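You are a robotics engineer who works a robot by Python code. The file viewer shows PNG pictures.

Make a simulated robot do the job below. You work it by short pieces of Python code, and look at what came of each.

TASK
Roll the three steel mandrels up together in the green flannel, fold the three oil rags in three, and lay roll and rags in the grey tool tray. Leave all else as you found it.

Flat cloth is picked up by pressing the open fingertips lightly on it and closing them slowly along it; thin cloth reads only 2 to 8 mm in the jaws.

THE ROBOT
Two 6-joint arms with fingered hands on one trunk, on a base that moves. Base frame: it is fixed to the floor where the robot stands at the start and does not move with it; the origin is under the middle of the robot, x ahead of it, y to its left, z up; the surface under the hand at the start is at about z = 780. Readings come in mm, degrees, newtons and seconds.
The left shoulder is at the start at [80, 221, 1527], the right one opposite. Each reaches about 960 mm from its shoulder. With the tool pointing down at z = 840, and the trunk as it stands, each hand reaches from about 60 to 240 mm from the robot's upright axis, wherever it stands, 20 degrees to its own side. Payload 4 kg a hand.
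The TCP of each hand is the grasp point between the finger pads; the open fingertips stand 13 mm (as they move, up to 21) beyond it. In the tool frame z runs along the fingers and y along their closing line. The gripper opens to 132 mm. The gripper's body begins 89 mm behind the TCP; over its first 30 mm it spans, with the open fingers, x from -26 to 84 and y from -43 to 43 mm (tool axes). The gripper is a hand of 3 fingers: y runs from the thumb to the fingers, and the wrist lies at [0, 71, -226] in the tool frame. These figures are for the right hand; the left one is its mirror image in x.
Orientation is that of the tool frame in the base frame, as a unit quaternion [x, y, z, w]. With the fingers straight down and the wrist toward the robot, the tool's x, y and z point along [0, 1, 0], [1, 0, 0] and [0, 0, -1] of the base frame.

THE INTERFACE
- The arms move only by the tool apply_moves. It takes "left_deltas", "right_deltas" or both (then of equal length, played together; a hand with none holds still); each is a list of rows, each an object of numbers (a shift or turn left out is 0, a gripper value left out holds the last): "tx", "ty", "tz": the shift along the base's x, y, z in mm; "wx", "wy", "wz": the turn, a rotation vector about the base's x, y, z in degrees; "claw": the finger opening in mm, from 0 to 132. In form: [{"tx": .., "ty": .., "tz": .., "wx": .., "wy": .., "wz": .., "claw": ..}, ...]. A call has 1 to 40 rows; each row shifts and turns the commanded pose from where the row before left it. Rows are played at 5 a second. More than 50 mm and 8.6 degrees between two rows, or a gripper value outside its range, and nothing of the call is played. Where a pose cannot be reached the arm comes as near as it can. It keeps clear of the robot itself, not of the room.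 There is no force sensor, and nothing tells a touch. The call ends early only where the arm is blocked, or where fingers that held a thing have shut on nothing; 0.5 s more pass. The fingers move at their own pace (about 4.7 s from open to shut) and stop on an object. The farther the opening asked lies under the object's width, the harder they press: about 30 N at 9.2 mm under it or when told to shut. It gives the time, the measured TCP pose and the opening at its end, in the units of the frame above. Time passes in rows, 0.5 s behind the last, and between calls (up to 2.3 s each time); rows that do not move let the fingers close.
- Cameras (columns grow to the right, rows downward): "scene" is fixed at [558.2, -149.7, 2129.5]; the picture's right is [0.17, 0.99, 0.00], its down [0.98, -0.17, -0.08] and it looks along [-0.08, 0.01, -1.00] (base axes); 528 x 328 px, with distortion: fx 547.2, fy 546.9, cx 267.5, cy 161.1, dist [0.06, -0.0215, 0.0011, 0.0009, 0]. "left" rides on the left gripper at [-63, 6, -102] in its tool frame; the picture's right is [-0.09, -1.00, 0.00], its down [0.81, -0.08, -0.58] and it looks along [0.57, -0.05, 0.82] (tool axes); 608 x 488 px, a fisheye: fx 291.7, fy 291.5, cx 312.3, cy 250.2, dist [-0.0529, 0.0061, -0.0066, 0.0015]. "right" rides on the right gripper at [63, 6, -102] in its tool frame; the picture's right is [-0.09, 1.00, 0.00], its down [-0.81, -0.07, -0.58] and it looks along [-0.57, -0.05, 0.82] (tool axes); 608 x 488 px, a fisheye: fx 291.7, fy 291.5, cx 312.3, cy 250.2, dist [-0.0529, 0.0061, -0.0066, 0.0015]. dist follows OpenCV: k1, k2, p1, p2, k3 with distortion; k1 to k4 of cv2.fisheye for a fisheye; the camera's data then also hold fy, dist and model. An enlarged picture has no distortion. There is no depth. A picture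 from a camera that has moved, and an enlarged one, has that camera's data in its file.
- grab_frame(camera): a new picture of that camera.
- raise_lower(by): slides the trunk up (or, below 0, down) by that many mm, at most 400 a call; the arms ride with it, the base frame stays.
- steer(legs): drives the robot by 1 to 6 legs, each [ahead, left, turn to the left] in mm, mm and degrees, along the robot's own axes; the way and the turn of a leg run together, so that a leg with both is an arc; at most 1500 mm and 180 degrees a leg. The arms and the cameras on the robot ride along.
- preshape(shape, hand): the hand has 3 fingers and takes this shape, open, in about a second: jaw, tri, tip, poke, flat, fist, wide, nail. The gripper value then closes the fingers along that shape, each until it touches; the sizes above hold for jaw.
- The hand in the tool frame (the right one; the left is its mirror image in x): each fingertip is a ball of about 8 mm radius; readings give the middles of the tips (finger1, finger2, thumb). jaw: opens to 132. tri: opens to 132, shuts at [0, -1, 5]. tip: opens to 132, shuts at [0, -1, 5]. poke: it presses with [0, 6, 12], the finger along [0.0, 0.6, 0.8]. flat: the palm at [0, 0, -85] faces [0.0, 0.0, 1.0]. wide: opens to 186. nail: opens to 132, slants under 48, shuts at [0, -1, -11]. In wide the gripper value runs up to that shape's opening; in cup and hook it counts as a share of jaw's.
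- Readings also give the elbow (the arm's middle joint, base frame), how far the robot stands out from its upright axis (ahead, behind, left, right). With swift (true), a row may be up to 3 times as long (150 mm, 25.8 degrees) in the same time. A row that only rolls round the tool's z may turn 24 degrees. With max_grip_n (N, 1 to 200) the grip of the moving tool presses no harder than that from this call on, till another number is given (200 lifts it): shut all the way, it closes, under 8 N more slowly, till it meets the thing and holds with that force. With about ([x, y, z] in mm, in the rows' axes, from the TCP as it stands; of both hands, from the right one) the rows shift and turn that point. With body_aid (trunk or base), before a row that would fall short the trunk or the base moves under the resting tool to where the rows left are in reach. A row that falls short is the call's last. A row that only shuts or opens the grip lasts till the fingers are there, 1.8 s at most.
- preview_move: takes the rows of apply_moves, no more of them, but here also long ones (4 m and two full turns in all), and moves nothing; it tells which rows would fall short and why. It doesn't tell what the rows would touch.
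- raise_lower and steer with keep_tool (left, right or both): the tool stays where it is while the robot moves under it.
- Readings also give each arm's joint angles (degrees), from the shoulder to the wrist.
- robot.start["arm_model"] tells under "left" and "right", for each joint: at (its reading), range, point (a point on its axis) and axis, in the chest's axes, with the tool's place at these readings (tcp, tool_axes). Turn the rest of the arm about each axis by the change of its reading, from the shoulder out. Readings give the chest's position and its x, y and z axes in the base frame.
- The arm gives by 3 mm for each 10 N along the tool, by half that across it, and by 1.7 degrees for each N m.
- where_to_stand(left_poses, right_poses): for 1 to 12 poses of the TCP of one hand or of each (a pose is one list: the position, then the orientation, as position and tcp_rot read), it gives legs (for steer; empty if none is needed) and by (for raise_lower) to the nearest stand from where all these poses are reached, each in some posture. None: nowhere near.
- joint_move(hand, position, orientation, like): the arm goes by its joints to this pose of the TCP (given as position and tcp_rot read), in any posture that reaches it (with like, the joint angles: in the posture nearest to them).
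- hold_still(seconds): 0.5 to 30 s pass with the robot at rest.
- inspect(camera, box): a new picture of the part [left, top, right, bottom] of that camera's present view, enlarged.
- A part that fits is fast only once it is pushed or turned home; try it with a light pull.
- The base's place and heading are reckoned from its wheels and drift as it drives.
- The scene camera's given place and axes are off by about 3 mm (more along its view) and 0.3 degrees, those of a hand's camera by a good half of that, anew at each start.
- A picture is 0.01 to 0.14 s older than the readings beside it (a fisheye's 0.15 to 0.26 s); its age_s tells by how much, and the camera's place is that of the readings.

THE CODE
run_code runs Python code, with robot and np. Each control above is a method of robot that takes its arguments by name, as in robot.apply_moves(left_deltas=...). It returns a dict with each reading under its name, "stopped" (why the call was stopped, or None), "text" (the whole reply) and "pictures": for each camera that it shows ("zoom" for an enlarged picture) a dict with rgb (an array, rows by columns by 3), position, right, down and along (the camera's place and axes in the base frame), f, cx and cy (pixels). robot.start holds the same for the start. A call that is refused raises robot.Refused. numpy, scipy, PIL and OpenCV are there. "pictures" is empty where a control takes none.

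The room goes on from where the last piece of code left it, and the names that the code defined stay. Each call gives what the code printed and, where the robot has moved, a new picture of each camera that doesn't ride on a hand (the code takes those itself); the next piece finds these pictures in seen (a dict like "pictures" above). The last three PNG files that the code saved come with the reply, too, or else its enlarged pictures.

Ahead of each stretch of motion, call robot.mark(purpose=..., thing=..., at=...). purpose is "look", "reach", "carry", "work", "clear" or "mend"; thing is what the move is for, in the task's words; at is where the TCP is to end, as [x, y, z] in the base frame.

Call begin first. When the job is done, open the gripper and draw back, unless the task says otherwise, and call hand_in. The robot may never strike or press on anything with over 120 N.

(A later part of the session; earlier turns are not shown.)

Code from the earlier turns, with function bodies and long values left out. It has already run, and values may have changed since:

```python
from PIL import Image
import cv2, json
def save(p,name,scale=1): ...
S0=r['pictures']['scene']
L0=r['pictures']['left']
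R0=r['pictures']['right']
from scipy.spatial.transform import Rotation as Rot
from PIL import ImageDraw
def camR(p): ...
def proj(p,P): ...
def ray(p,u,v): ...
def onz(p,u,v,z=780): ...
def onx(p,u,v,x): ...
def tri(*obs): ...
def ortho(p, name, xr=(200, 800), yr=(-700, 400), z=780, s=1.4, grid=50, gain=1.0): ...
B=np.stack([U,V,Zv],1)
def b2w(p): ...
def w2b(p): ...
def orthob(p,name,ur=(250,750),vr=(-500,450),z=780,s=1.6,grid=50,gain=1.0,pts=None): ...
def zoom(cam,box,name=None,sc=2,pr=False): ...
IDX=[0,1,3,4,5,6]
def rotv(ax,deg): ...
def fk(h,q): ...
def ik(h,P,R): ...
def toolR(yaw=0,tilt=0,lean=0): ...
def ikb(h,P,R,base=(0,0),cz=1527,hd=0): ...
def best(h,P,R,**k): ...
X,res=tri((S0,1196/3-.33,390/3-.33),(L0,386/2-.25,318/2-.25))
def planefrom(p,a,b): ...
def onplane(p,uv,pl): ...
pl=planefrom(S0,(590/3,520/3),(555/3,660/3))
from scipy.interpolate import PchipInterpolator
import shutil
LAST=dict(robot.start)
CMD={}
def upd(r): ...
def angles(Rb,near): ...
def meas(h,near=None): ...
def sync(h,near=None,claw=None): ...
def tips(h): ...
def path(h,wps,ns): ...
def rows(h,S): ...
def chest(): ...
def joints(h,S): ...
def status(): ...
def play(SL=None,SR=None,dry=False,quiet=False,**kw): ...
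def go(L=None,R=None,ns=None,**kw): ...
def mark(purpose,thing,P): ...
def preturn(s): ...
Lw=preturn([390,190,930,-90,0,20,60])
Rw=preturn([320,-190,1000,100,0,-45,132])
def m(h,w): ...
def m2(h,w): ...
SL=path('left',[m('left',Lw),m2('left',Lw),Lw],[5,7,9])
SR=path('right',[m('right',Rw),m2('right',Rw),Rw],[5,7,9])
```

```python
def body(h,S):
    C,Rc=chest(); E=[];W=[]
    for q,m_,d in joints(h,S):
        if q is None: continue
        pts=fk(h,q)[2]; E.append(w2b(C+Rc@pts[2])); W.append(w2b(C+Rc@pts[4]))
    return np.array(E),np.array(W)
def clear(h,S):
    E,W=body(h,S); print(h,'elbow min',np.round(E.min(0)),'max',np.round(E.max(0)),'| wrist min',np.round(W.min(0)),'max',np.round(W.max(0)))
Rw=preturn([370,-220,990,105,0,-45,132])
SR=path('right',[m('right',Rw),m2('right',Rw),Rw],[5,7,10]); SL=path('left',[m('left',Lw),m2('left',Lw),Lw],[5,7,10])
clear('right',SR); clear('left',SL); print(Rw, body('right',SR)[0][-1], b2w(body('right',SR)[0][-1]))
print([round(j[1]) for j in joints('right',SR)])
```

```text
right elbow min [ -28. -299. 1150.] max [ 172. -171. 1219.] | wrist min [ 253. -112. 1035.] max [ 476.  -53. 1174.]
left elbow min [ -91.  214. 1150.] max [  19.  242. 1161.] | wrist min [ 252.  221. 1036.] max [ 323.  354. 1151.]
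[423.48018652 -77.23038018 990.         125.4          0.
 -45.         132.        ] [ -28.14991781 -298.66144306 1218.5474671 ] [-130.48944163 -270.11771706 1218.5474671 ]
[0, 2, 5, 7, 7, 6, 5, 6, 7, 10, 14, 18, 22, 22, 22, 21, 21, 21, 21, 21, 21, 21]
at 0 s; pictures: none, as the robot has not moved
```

```python
mark('reach','steel mandrel',[390,190,930])
r=play(SL,SR)
if not r['stopped']:
    r=robot.steer(legs=[[0,0,-20.3]]); upd(r); print(r['text'])
    sync('left',(-90,0,20)); sync('right',(105,0,-45)); status()
def grab(cam,name=None,sc=2):
    p=robot.grab_frame(camera=cam)['pictures'][cam]
    if name: save(p,name,sc)
    return p
L1=grab('left','left.png'); R1=grab('right','right.png'); S1=grab('scene'); orthob(S1,'o1.png',ur=(150,800),vr=(-620,560),s=1.35,gain=1.3);
```

```text
left rows 22 max step 19.8 mm 6.4 deg min margin 0 max dq 8 end q [-24.0, -20.0, 113.0, -44.0, -93.0, -62.0]
right rows 22 max step 19.2 mm 7.0 deg min margin 0 max dq 8 end q [-13.0, -41.0, 126.0, -52.0, -52.0, -54.0]
left cmd [299.3, 314.0, 930.0, -69.6, 0.0, 20.0, 60.0] 
    meas [298.8, 314.2, 930.3, -69.7, 0.3, 20.1, 60.5] q [-23.3, -19.8, 0.0, 113.0, -43.7, -92.9, -61.8] 
    tips [[303.2, 275.1, 921.4], [324.8, 283.2, 929.9], [287.4, 350.9, 926.6]]
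right cmd [423.5, -77.2, 990.0, 125.4, 0.0, -45.0, 132.0] 
    meas [423.0, -77.0, 990.6, 125.5, -0.2, -44.9, 132.0] q [-13.6, -40.9, 0.0, 125.7, -52.2, -52.8, -53.5] 
    tips [[375.9, -19.7, 978.2], [390.3, -10.0, 995.8], [468.5, -136.5, 988.5]]
t 4.8 chest [0.4, -0.3, 1527.2] base [-3.2, -1.4, -0.1] stopped None
time_s: 6.5
left_position: [431.2, 42.0, 930.4]
left_tcp_rot: [0.969, -0.176, 0.172, 0.029]
left_opening: 60.5
left_shape: jaw
left_fingertips: [[-12.0, 38.1, 5.3], [12.5, 38.1, 5.3], [0.7, -38.4, 4.0]]
left_joint angles: [-23.8, -19.7, 0.0, 112.9, -44.2, -93.3, -61.5]
left_elbow: [87.0, 242.0, 1162.0]
right_position: [269.5, -335.0, 990.5]
right_tcp_rot: [0.043, 0.923, -0.019, 0.382]
right_opening: 132.0
right_shape: jaw
right_fingertips: [[12.2, 74.0, 5.1], [-12.6, 73.5, 4.9], [-0.2, -74.9, 3.4]]
right_joint angles: [-13.6, -40.9, 0.0, 125.7, -52.2, -52.7, -53.5]
right_elbow: [-218.0, -209.0, 1219.0]
trunk travel left (down, up): [-780.0, 60.0]
robot x, y, heading: [-2.6, -0.8, -20.8]
stands out: [410.0, 290.0, 320.0, 330.0]
chest position: [0.5, -0.2, 1527.2]
chest axes: [[0.9368, -0.3499, -0.0003], [0.3499, 0.9368, 0.0], [0.0003, -0.0001, 1.0]]
left cmd [389.5, 189.7, 930.4, -90.1, -0.2, 20.1, 60.0] 
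    meas [389.5, 189.7, 930.4, -90.1, -0.2, 20.1, 60.5] q [-23.8, -19.7, 0.0, 112.9, -44.2, -93.3, -61.5] 
    tips [[380.0, 151.6, 921.1], [403.0, 151.5, 929.5], [391.6, 228.1, 927.1]]
right cmd [369.4, -220.0, 990.5, 105.0, -0.1, -45.0, 132.0] 
    meas [369.4, -220.0, 990.5, 105.0, -0.1, -45.0, 132.0] q [-13.6, -40.9, 0.0, 125.7, -52.2, -52.7, -53.5] 
    tips [[345.4, -149.9, 978.1], [362.3, -145.8, 995.8], [391.2, -291.7, 988.4]]
t 6.5 chest [0.5, -0.2, 1527.2] base [-2.6, -0.8, -20.8] stopped None
at 6 s; pictures: scene, left.png, right.png, o1.png
```

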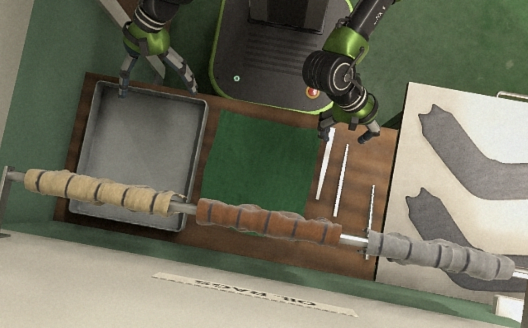

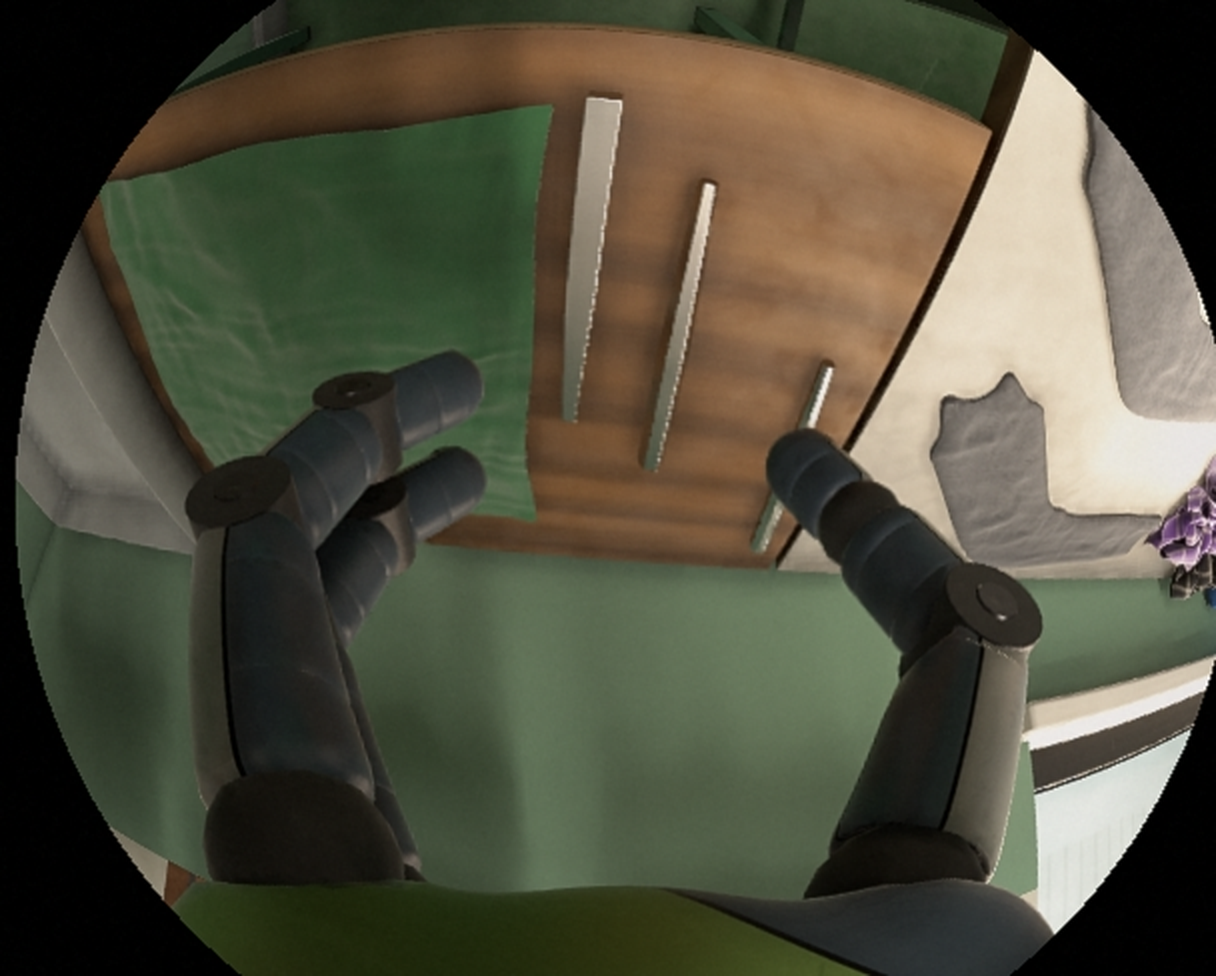

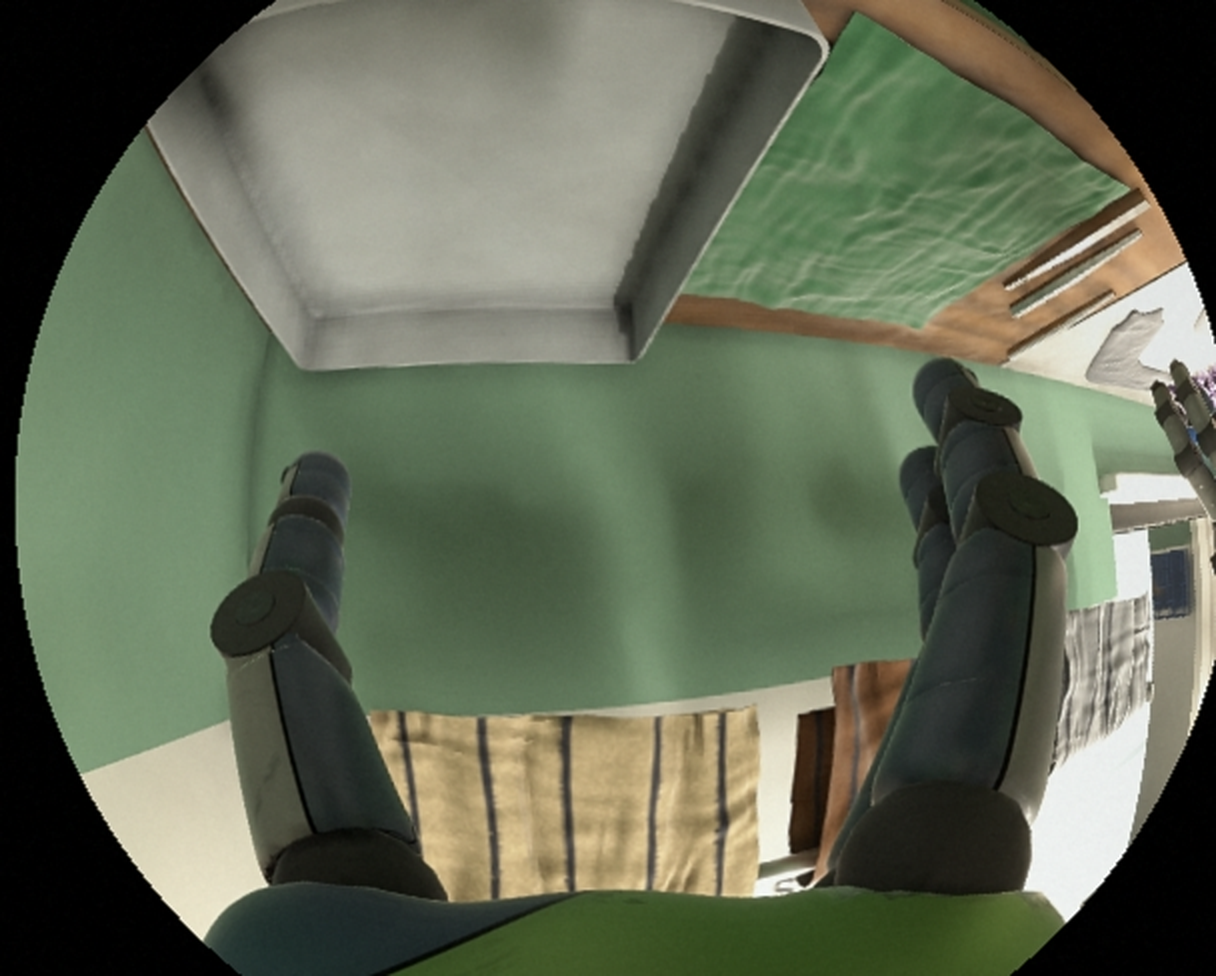

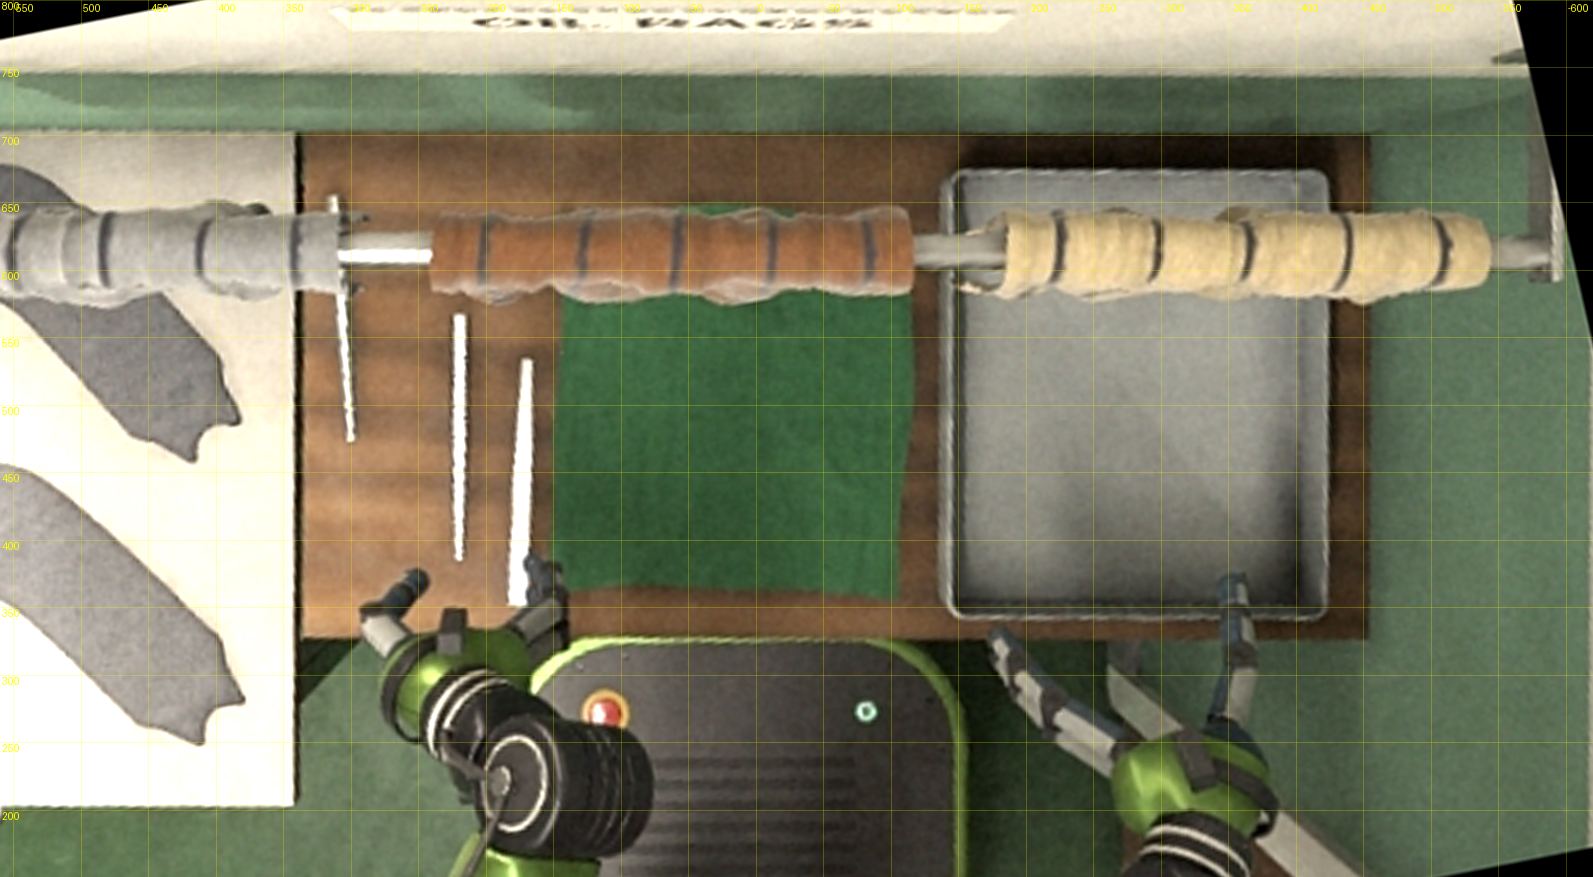

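```python
def front(p,name,u=590,vr=(-500,500),zr=(750,1300),s=1.5,grid=50,gain=1):
    H=int((zr[1]-zr[0])*s); W=int((vr[1]-vr[0])*s)
    Zs=zr[1]-(np.arange(H)+.5)/s; Y=vr[1]-(np.arange(W)+.5)/s
    ZZ,YY=np.meshgrid(Zs,Y,indexing='ij')
    uv=proj(p,b2w(np.stack([np.full(ZZ.size,u),YY.ravel(),ZZ.ravel()],1))).astype(np.float32)
    im=cv2.remap(p['rgb'],uv[:,0].reshape(H,W),uv[:,1].reshape(H,W),cv2.INTER_CUBIC)
    if gain!=1: im=np.clip(im.astype(float)*gain,0,255).astype(np.uint8)
    I=Image.fromarray(im); d=ImageDraw.Draw(I,'RGBA')
    for x in range(int(np.ceil(zr[0]/grid))*grid,int(zr[1])+1,grid):
        r=(zr[1]-x)*s; d.line([(0,r),(W,r)],fill=(255,255,0,60)); d.text((2,r),str(x),fill=(255,255,0,255))
    for y in range(int(np.ceil(vr[0]/grid))*grid,int(vr[1])+1,grid):
        c=(vr[1]-y)*s; d.line([(c,0),(c,H)],fill=(255,255,0,60)); d.text((c+2,2),str(y),fill=(255,255,0,255))
    I.save(name)
front(R1,'o1.png',u=588,vr=(-450,550),zr=(900,1300))
orthob(L1,'o2.png',ur=(310,720),vr=(-150,360),s=2.8,grid=20)
Zf=zoom('scene',[185,95,400,250]); orthob(Zf,'o3.png',ur=(310,720),vr=(-150,360),s=2.8,grid=20,gain=1.3);
```

```text
at 6 s; pictures: o1.png, o2.png, o3.png
```

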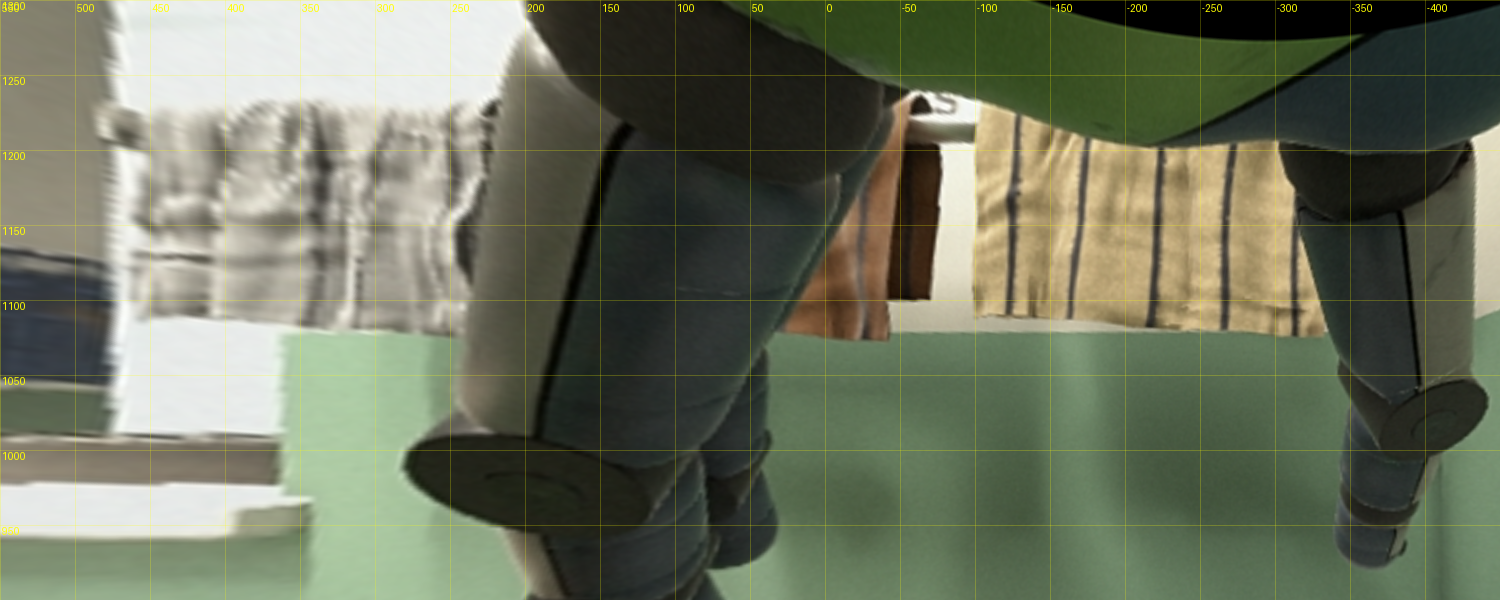

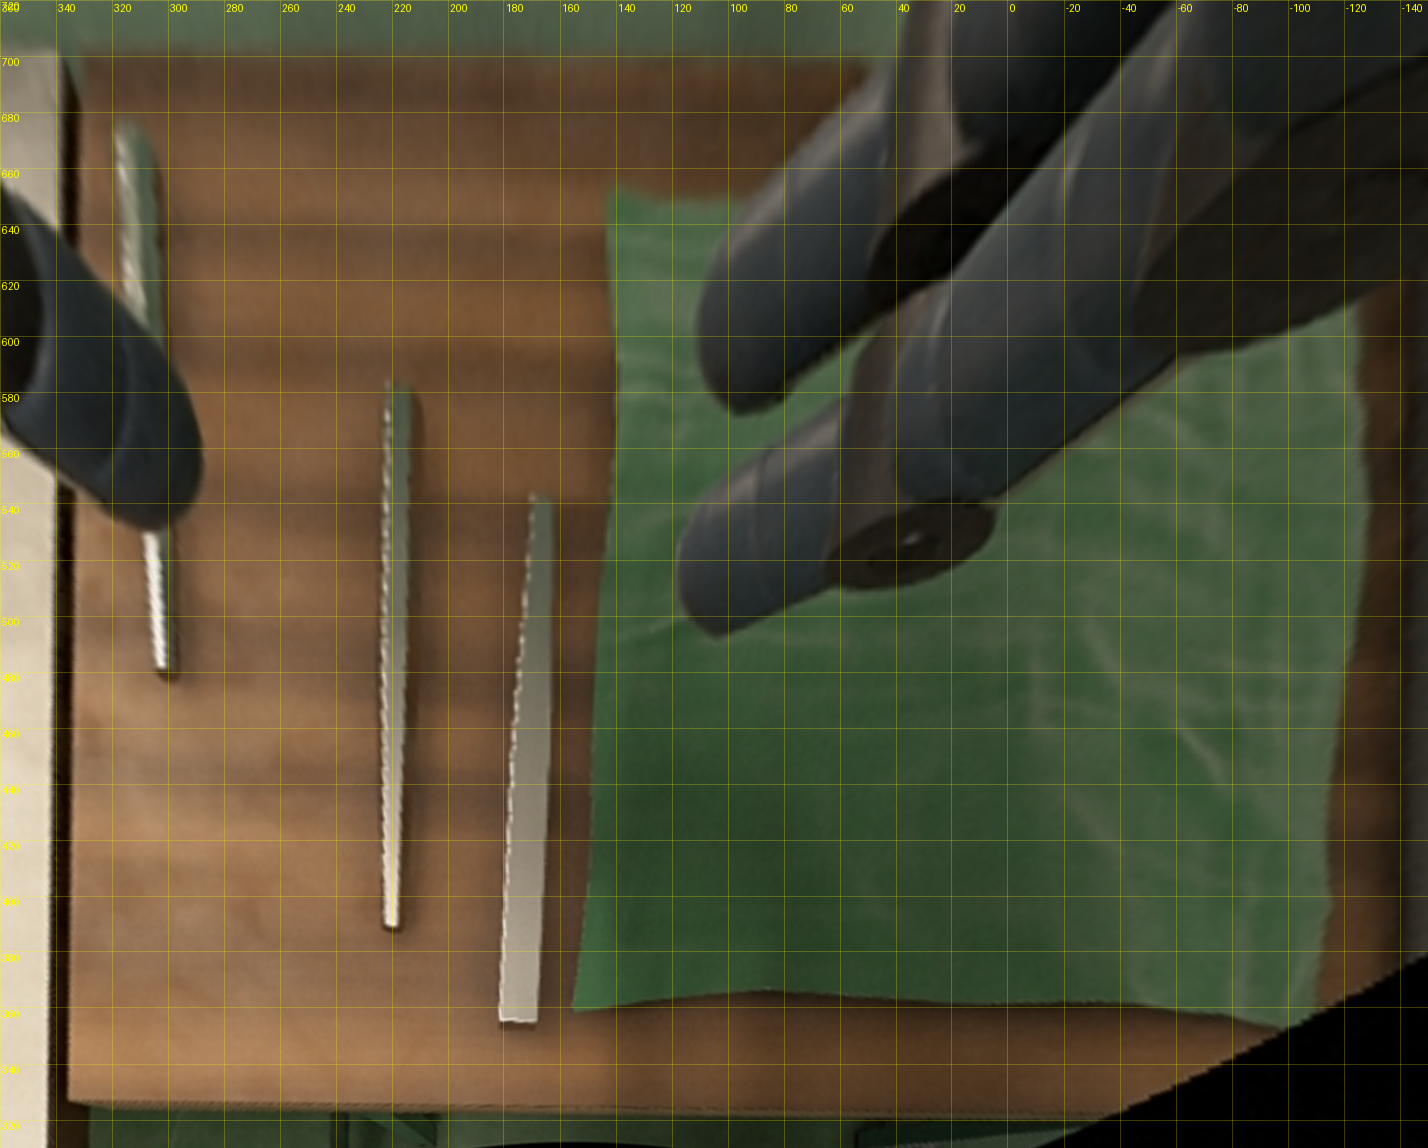

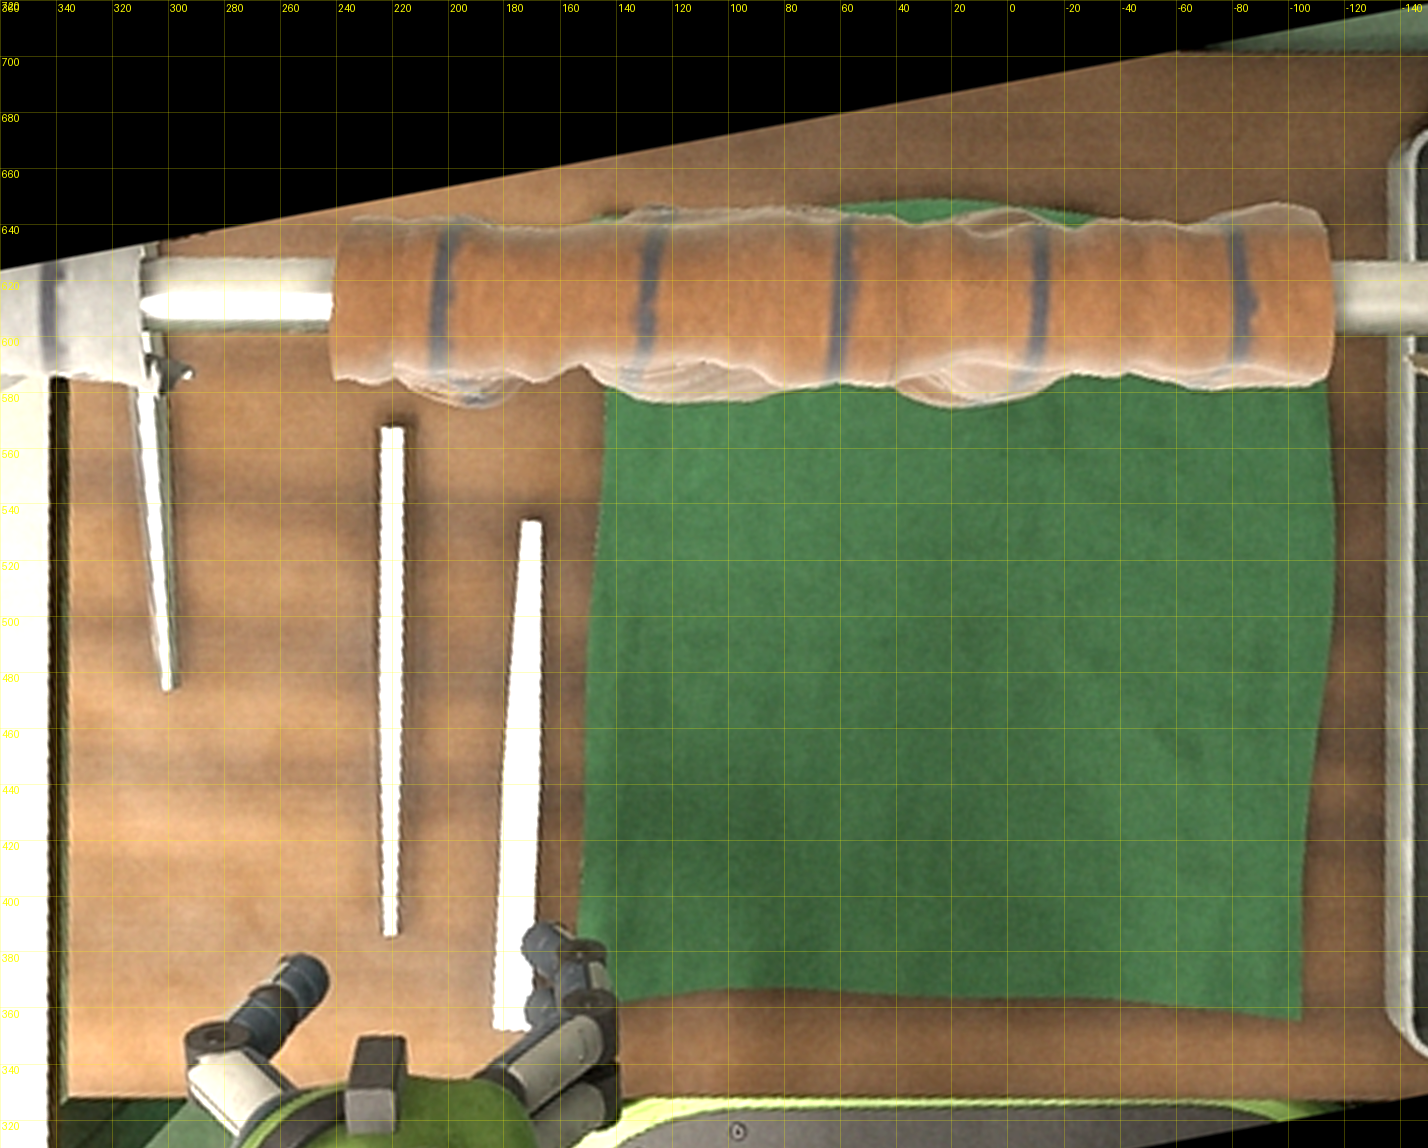

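```python
def toolpt(p,pos,quat,uv,x):
    R=Rot.from_quat(quat).as_matrix(); o=R.T@(np.array(p['position'])-np.array(pos)); d=R.T@ray(p,uv[0]/2-.25,uv[1]/2-.25)
    return np.round(o+d*(x-o[0])/d[0],1)
st=robot.start
for nm,uv,x in (('f pip',(213,496),-22),('f dip',(258,397),-21),('t pip',(995,602),-11),('f tip',(303,380),-12),('t tip',(933,478),0)):
    print(132,nm,toolpt(L0,st['left_position'],st['left_tcp_rot'],uv,x))
for nm,uv,x in (('f pip',(232,490),-22),('f dip',(352,385),-21),('t pip',(995,602),-11),('f tip',(452,382),-12),('t tip',(800,462),0),('t dip',(862,505),-5)):
    print(60,nm,toolpt(L1,LAST['left_position'],LAST['left_tcp_rot'],uv,x))
h=lambda a:(a[0]/2-.25,a[1]/2-.25)
for nm,obs in (('near right',[(R0,*h((354,457))),(R1,*h((858,12)))]),('near left',[(L1,*h((552,105))),(R1,*h((1131,189)))]),('far left',[(L1,*h((537,520))),(R1,*h((921,329)))]),
               ('bench far left',[(L1,*h((777,568))),(R1,*h((1008,361)))]),('bench near left',[(L1,*h((991,131))),(L0,*h((386,318)))])):
    X,res=tri(*obs); print(nm,np.round(w2b(X),1),np.round(res,1))
Za=zoom('right',[400,0,520,90],'z1.png',1.5)
Zb=zoom('left',[230,20,400,170],'z2.png',1.5)
Zc=zoom('right',[170,340,460,460],'z3.png',1.5)
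```

```text
132 f pip [-22.   59.  -50.4]
132 f dip [-21.   70.9 -18.3]
132 t pip [-11.  -57.6 -48.9]
132 f tip [-12.   76.8   8.9]
132 t tip [  0.  -76.9   7.1]
60 f pip [-22.   54.7 -49.1]
60 f dip [-21.   50.7 -13.6]
60 t pip [-11.  -58.2 -48.9]
60 f tip [-12.   37.8   8.8]
60 t tip [  0.  -40.3   7.5]
60 t dip [ -5.  -46.3 -15.5]
near right [ 350.6 -104.8  783.7] [0.3 0.3]
near left [357.3 156.1 786. ] [0.1 0.1]
far left [642.4 144.9 784.8] [0.1 0.1]
bench far left [682.  332.2 785. ] [4. 4.]
bench near left [325.8 331.  785.5] [0.7 0.7]
at 6 s; pictures: z1.png, z2.png, z3.png
```

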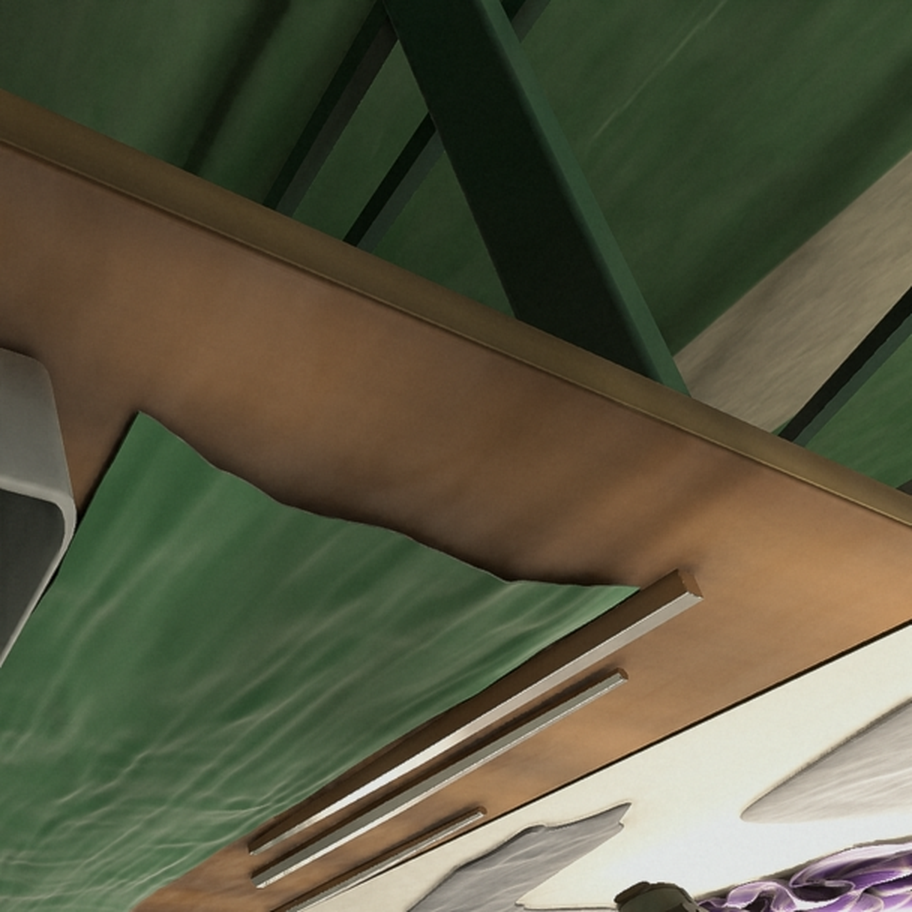

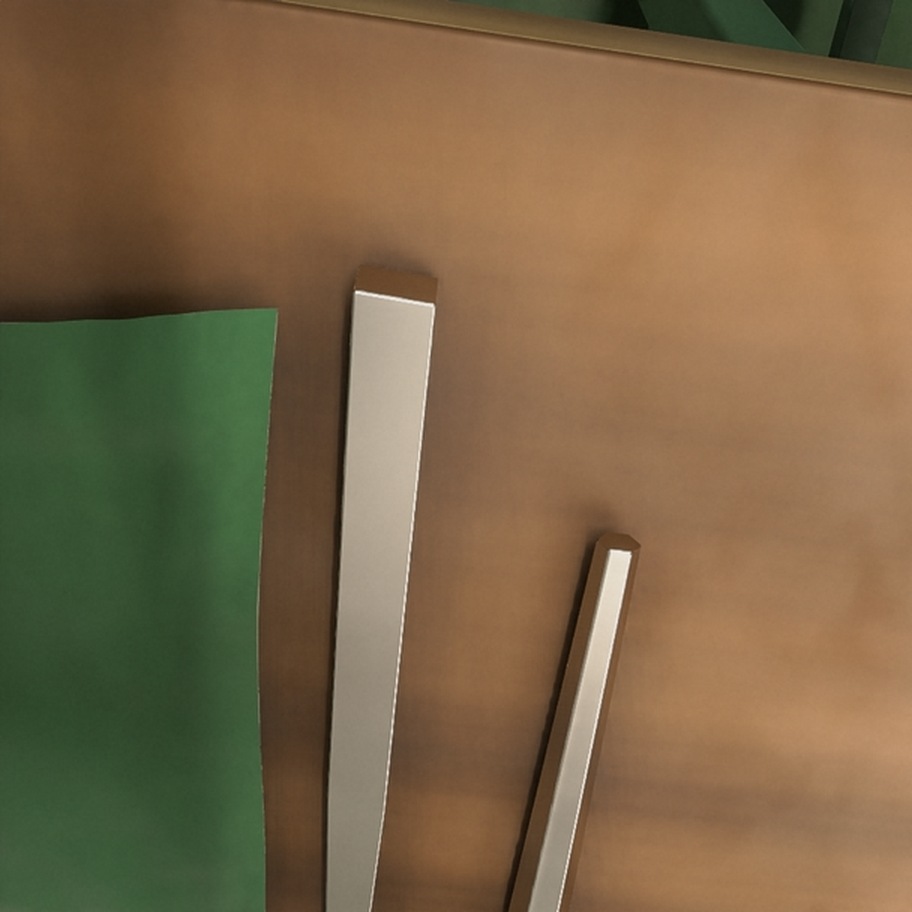

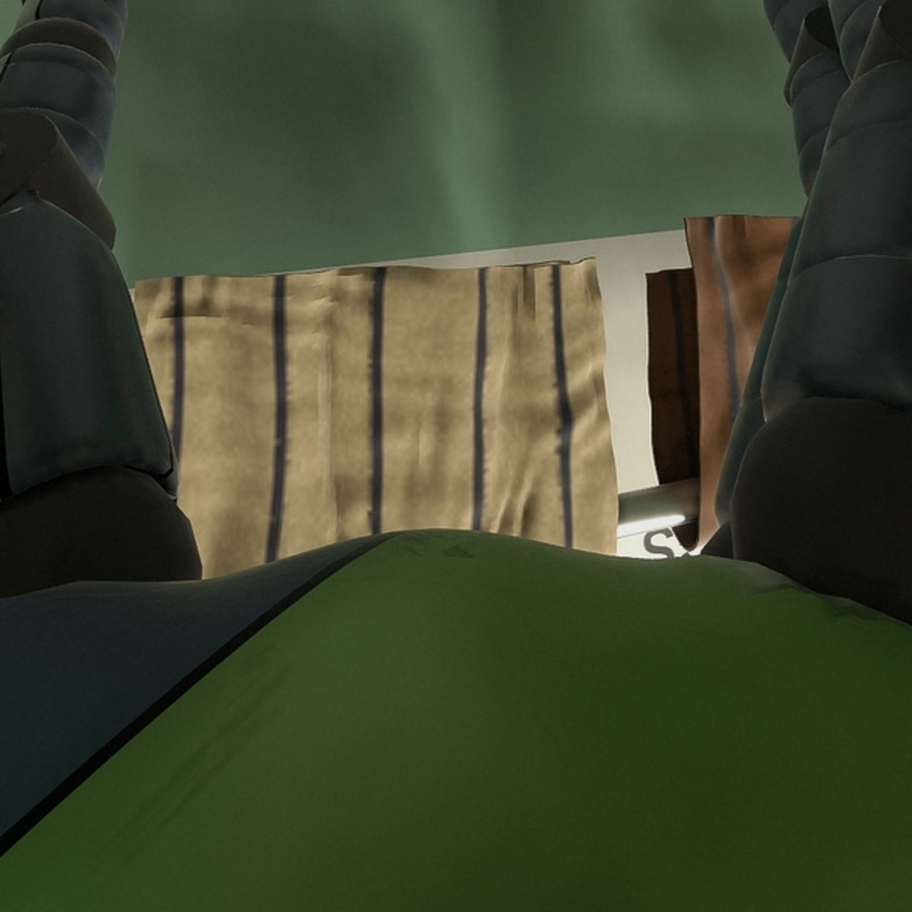

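```python
mark('reach','square steel mandrel',[428,172,794])
r=go([[428,172,835,-92.6,0,0,25]],None,[9])
def pix(p,name,pts,sc=1):
    I=Image.fromarray(p['rgb']); I=I.resize((int(I.width*sc),int(I.height*sc)),Image.LANCZOS); d=ImageDraw.Draw(I)
    for q in proj(p,b2w(np.array(pts,float))):
        x,y=(q+.5)*sc; d.ellipse([x-3,y-3,x+3,y+3],outline=(255,0,0))
    I.save(name)
L2=grab('left','left.png'); orthob(L2,'o1.png',ur=(330,680),vr=(100,340),z=793,s=3.4,grid=20);
```

```text
left cmd [428.0, 172.0, 835.0, -92.6, 0.0, 0.0, 25.0] 
    meas [428.1, 171.6, 835.0, -92.3, -0.1, -0.1, 25.9] q [-19.1, -0.8, 0.0, 81.8, -38.1, -93.7, -71.3] 
    tips [[415.8, 152.4, 829.4], [439.3, 150.8, 829.6], [428.6, 193.5, 830.5]]
right cmd [369.4, -220.0, 990.5, 105.0, -0.1, -45.0, 132.0] 
    meas [369.9, -220.3, 990.3, 105.0, -0.1, -45.0, 132.0] q [-13.6, -40.9, 0.0, 125.7, -52.2, -52.7, -53.5] 
    tips [[345.9, -150.1, 977.9], [362.8, -146.1, 995.6], [391.7, -292.0, 988.2]]
t 8.8 chest [1.0, -0.9, 1527.2] base [-2.6, -0.8, -20.8] stopped None
at 9 s; pictures: scene, left.png, o1.png
```

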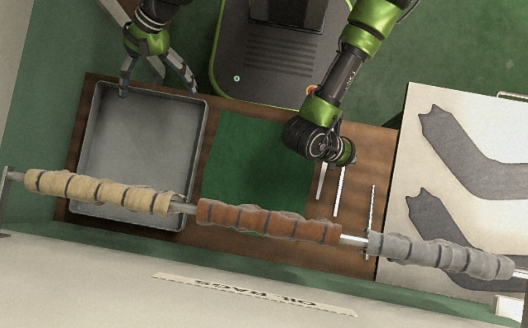

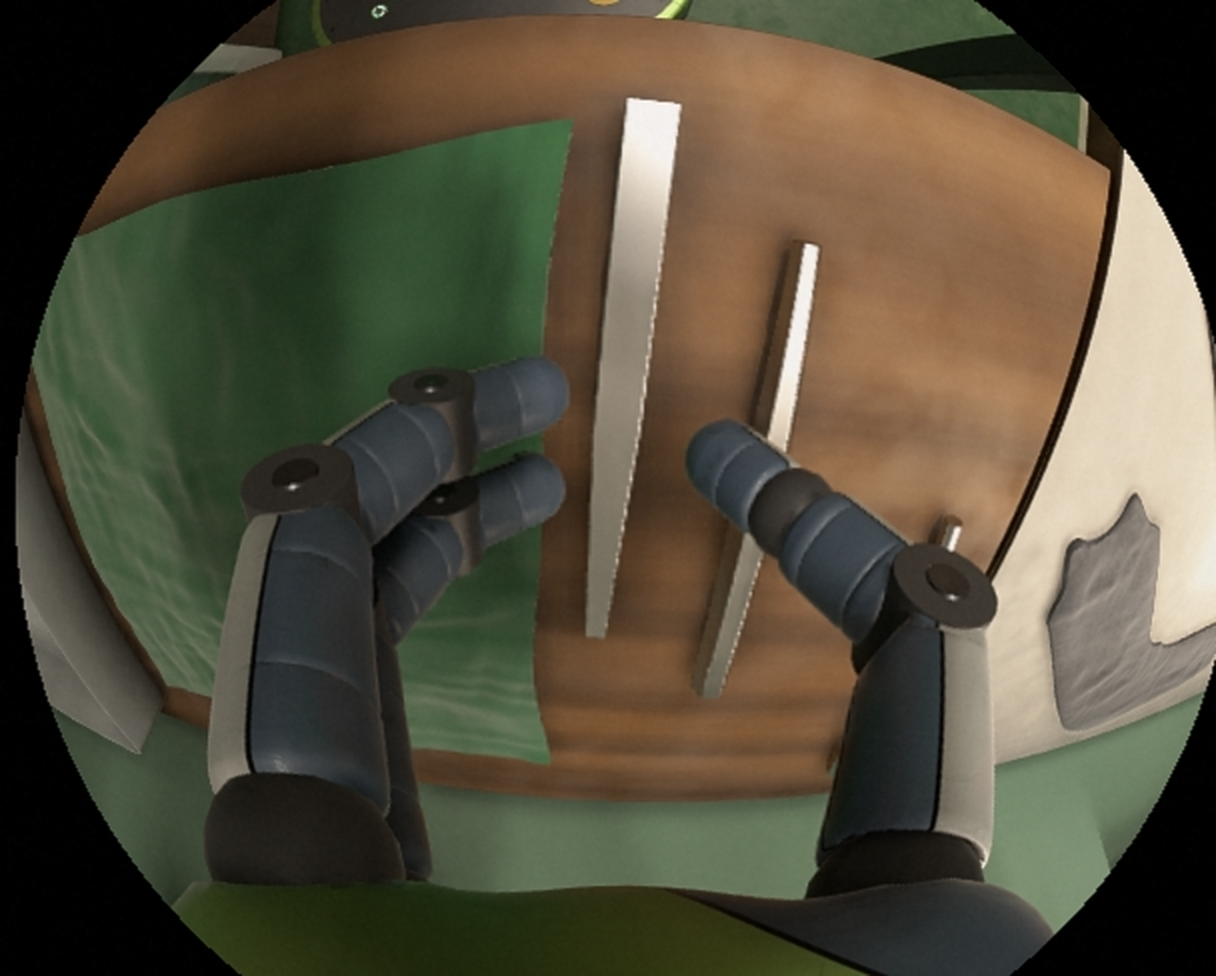

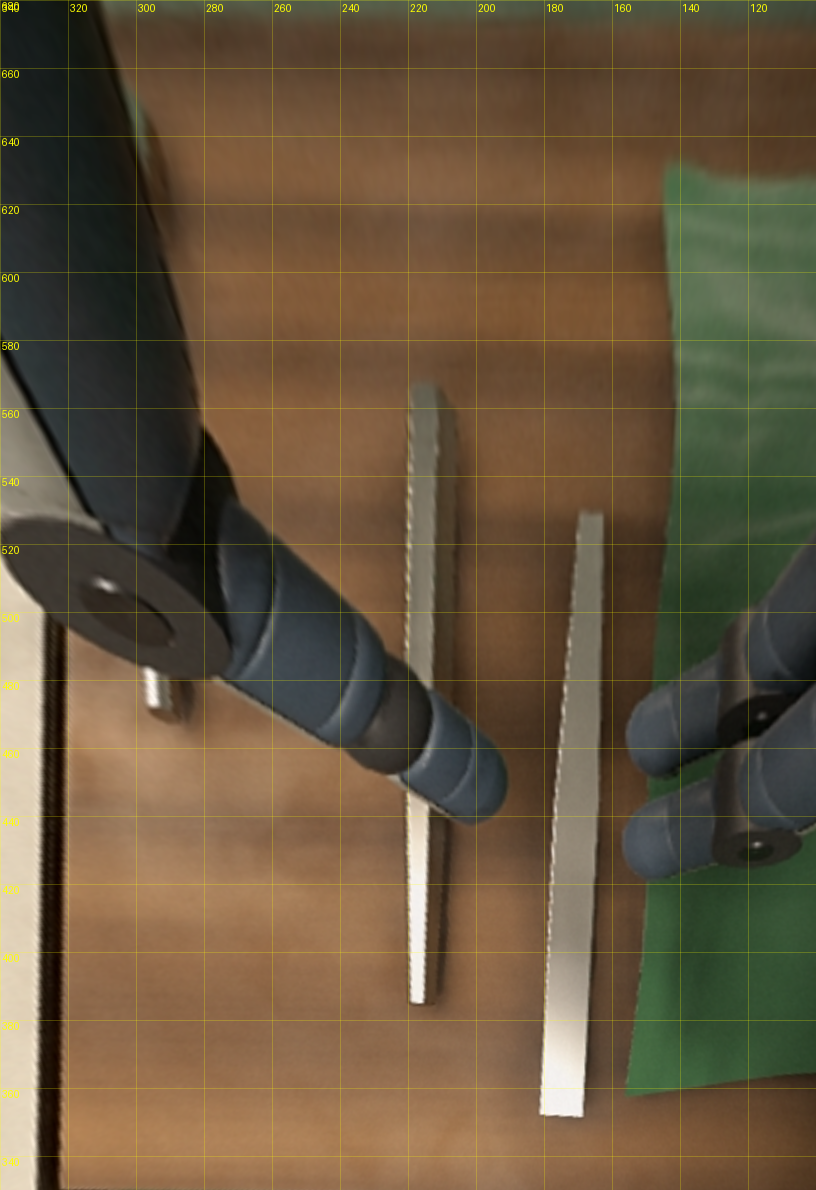

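```python
r=go([[428,171.5,794.5,-92.8,0,0,25]],None,[5])
s=CMD['left'].copy(); s[6]=0
r=play([s,s],None,max_grip_n=15)
mark('carry','square steel mandrel',[560,29.5,800])
s2=s.copy(); s2[2]=825
r=go([s2],None,[4])
L3=grab('left','left.png')
```

```text
left cmd [428.0, 171.5, 794.5, -92.8, 0.0, 0.0, 25.0] 
    meas [428.1, 171.6, 794.6, -92.8, -0.1, -0.1, 25.9] q [-19.1, 1.3, 0.0, 72.3, -38.2, -87.7, -67.1] 
    tips [[415.7, 152.5, 789.0], [439.1, 150.7, 789.2], [428.8, 193.5, 790.1]]
right cmd [369.4, -220.0, 990.5, 105.0, -0.1, -45.0, 132.0] 
    meas [369.9, -220.3, 990.3, 105.0, -0.1, -45.0, 132.0] q [-13.6, -40.9, 0.0, 125.7, -52.2, -52.7, -53.5] 
    tips [[345.9, -150.1, 977.9], [362.8, -146.1, 995.6], [391.7, -292.0, 988.2]]
t 10.3 chest [0.9, -0.9, 1527.2] base [-2.6, -0.8, -20.8] stopped None
left cmd [428.0, 171.5, 794.5, -92.8, 0.0, 0.0, 0.0] 
    meas [428.3, 171.8, 794.2, -92.8, -0.1, -0.1, 11.6] q [-19.1, 1.4, 0.0, 72.2, -38.2, -87.6, -67.1] 
    tips [[415.3, 158.4, 789.3], [439.7, 158.0, 789.0], [429.1, 182.3, 790.9]]
right cmd [369.4, -220.0, 990.5, 105.0, -0.1, -45.0, 132.0] 
    meas [369.9, -220.2, 990.3, 105.0, -0.1, -45.0, 132.0] q [-13.6, -40.9, 0.0, 125.7, -52.2, -52.7, -53.5] 
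    tips [[345.9, -150.0, 977.9], [362.9, -145.9, 995.6], [391.8, -291.8, 988.2]]
t 12.4 chest [1.1, -0.8, 1527.2] base [-2.6, -0.8, -20.8] stopped None
left cmd [428.0, 171.5, 825.0, -92.8, 0.0, 0.0, 0.0] 
    meas [427.9, 171.3, 825.8, -92.8, -0.1, -0.1, 11.6] q [-19.2, -0.5, 0.0, 79.9, -38.2, -92.2, -70.6] 
    tips [[414.9, 157.9, 820.9], [439.4, 157.5, 820.6], [428.7, 181.9, 822.5]]
right cmd [369.4, -220.0, 990.5, 105.0, -0.1, -45.0, 132.0] 
    meas [369.9, -220.2, 990.3, 105.0, -0.1, -45.0, 132.0] q [-13.6, -40.9, 0.0, 125.7, -52.2, -52.7, -53.5] 
    tips [[345.9, -150.0, 977.9], [362.9, -145.9, 995.6], [391.8, -291.8, 988.2]]
t 13.7 chest [1.1, -0.8, 1527.2] base [-2.6, -0.8, -20.8] stopped None
at 14 s; pictures: scene, left.png
```

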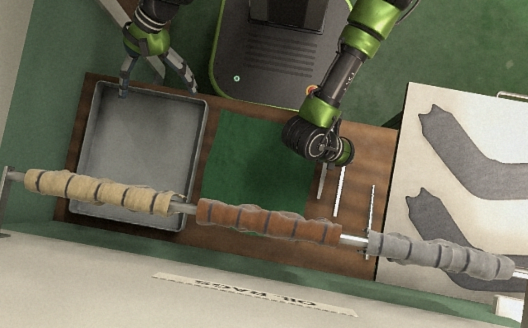

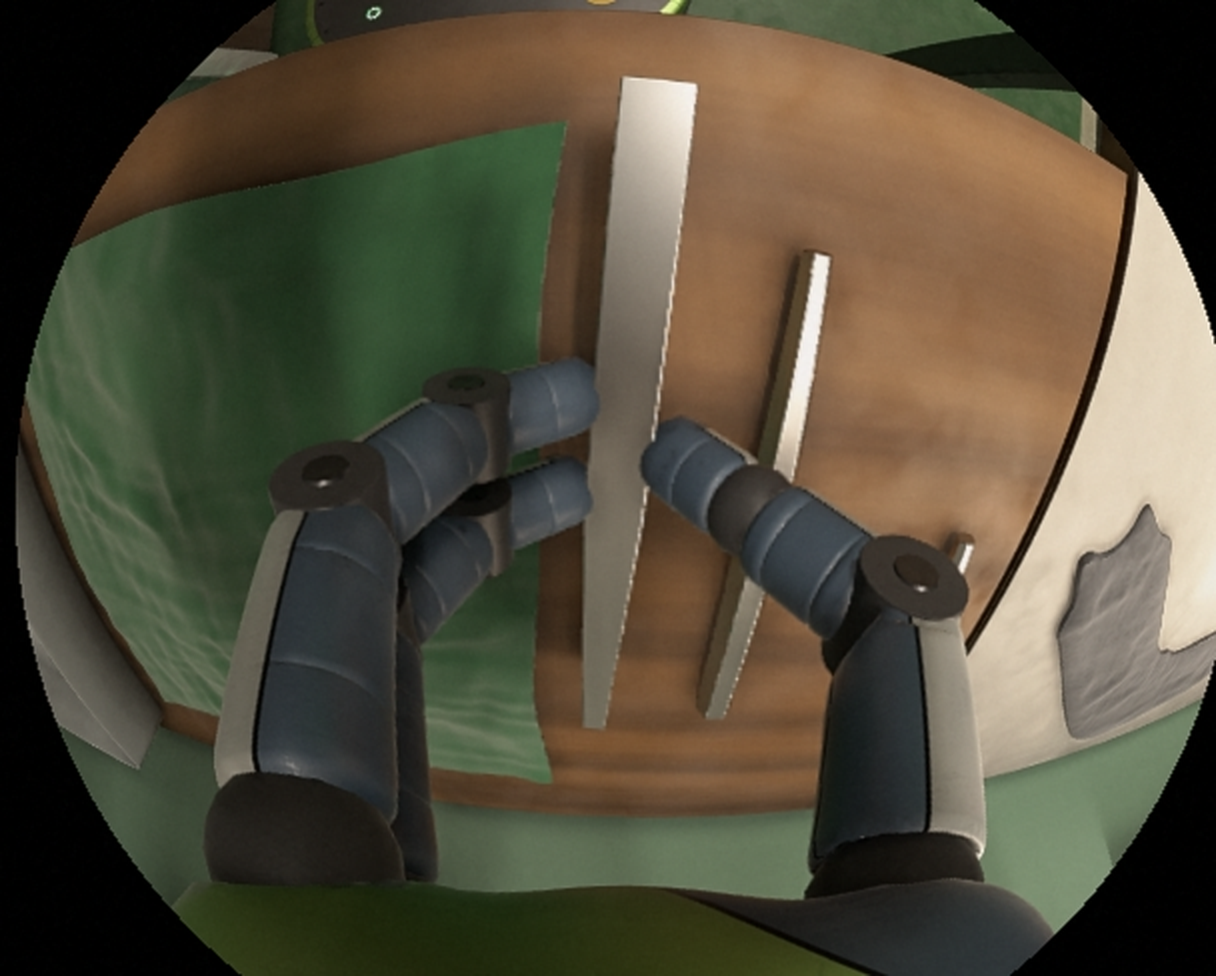

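```python
SL=path('left',[[500,100,838,-135,0,0,0],[558,29.5,815,-182,0,0,0],[558,29.5,802,-182,0,0,0]],[8,8,4])
play(SL,dry=True); clear('left',SL)
r=play(SL)
L4=grab('left','left.png'); Za=zoom('right',[350,60,560,220],'z1.png',1.5)
```

```text
left rows 20 max step 16.9 mm 7.8 deg min margin 24 max dq 7 end q [-25.0, 16.0, 55.0, -25.0, -35.0, -141.0]
every row is in reach
left fingertips at the last pose, as now bent (base frame): [[526.0, -150.0, 798.0], [516.0, -173.0, 798.0], [543.0, -171.0, 800.0]]
left elbow min [ 115.  162. 1152.] max [ 206.  208. 1177.] | wrist min [ 425.   32. 1028.] max [ 487.   99. 1064.]
left cmd [558.0, 29.5, 802.0, -182.0, 0.0, 0.0, 0.0] 
    meas [557.7, 29.5, 802.6, -182.0, 0.3, -0.1, 11.1] q [-24.8, 15.6, 0.0, 55.5, -25.0, -36.2, -141.5] 
    tips [[544.1, 42.3, 797.8], [544.0, 17.9, 797.5], [569.4, 29.3, 798.8]]
right cmd [369.4, -220.0, 990.5, 105.0, -0.1, -45.0, 132.0] 
    meas [370.1, -220.5, 990.2, 105.0, 0.0, -45.0, 132.0] q [-13.6, -41.0, 0.0, 125.7, -52.2, -52.7, -53.4] 
    tips [[346.1, -150.3, 978.0], [363.1, -146.3, 995.7], [391.9, -292.2, 987.9]]
t 18.2 chest [1.5, -1.5, 1527.2] base [-2.6, -0.8, -20.8] stopped None
at 18 s; pictures: scene, left.png, z1.png
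```

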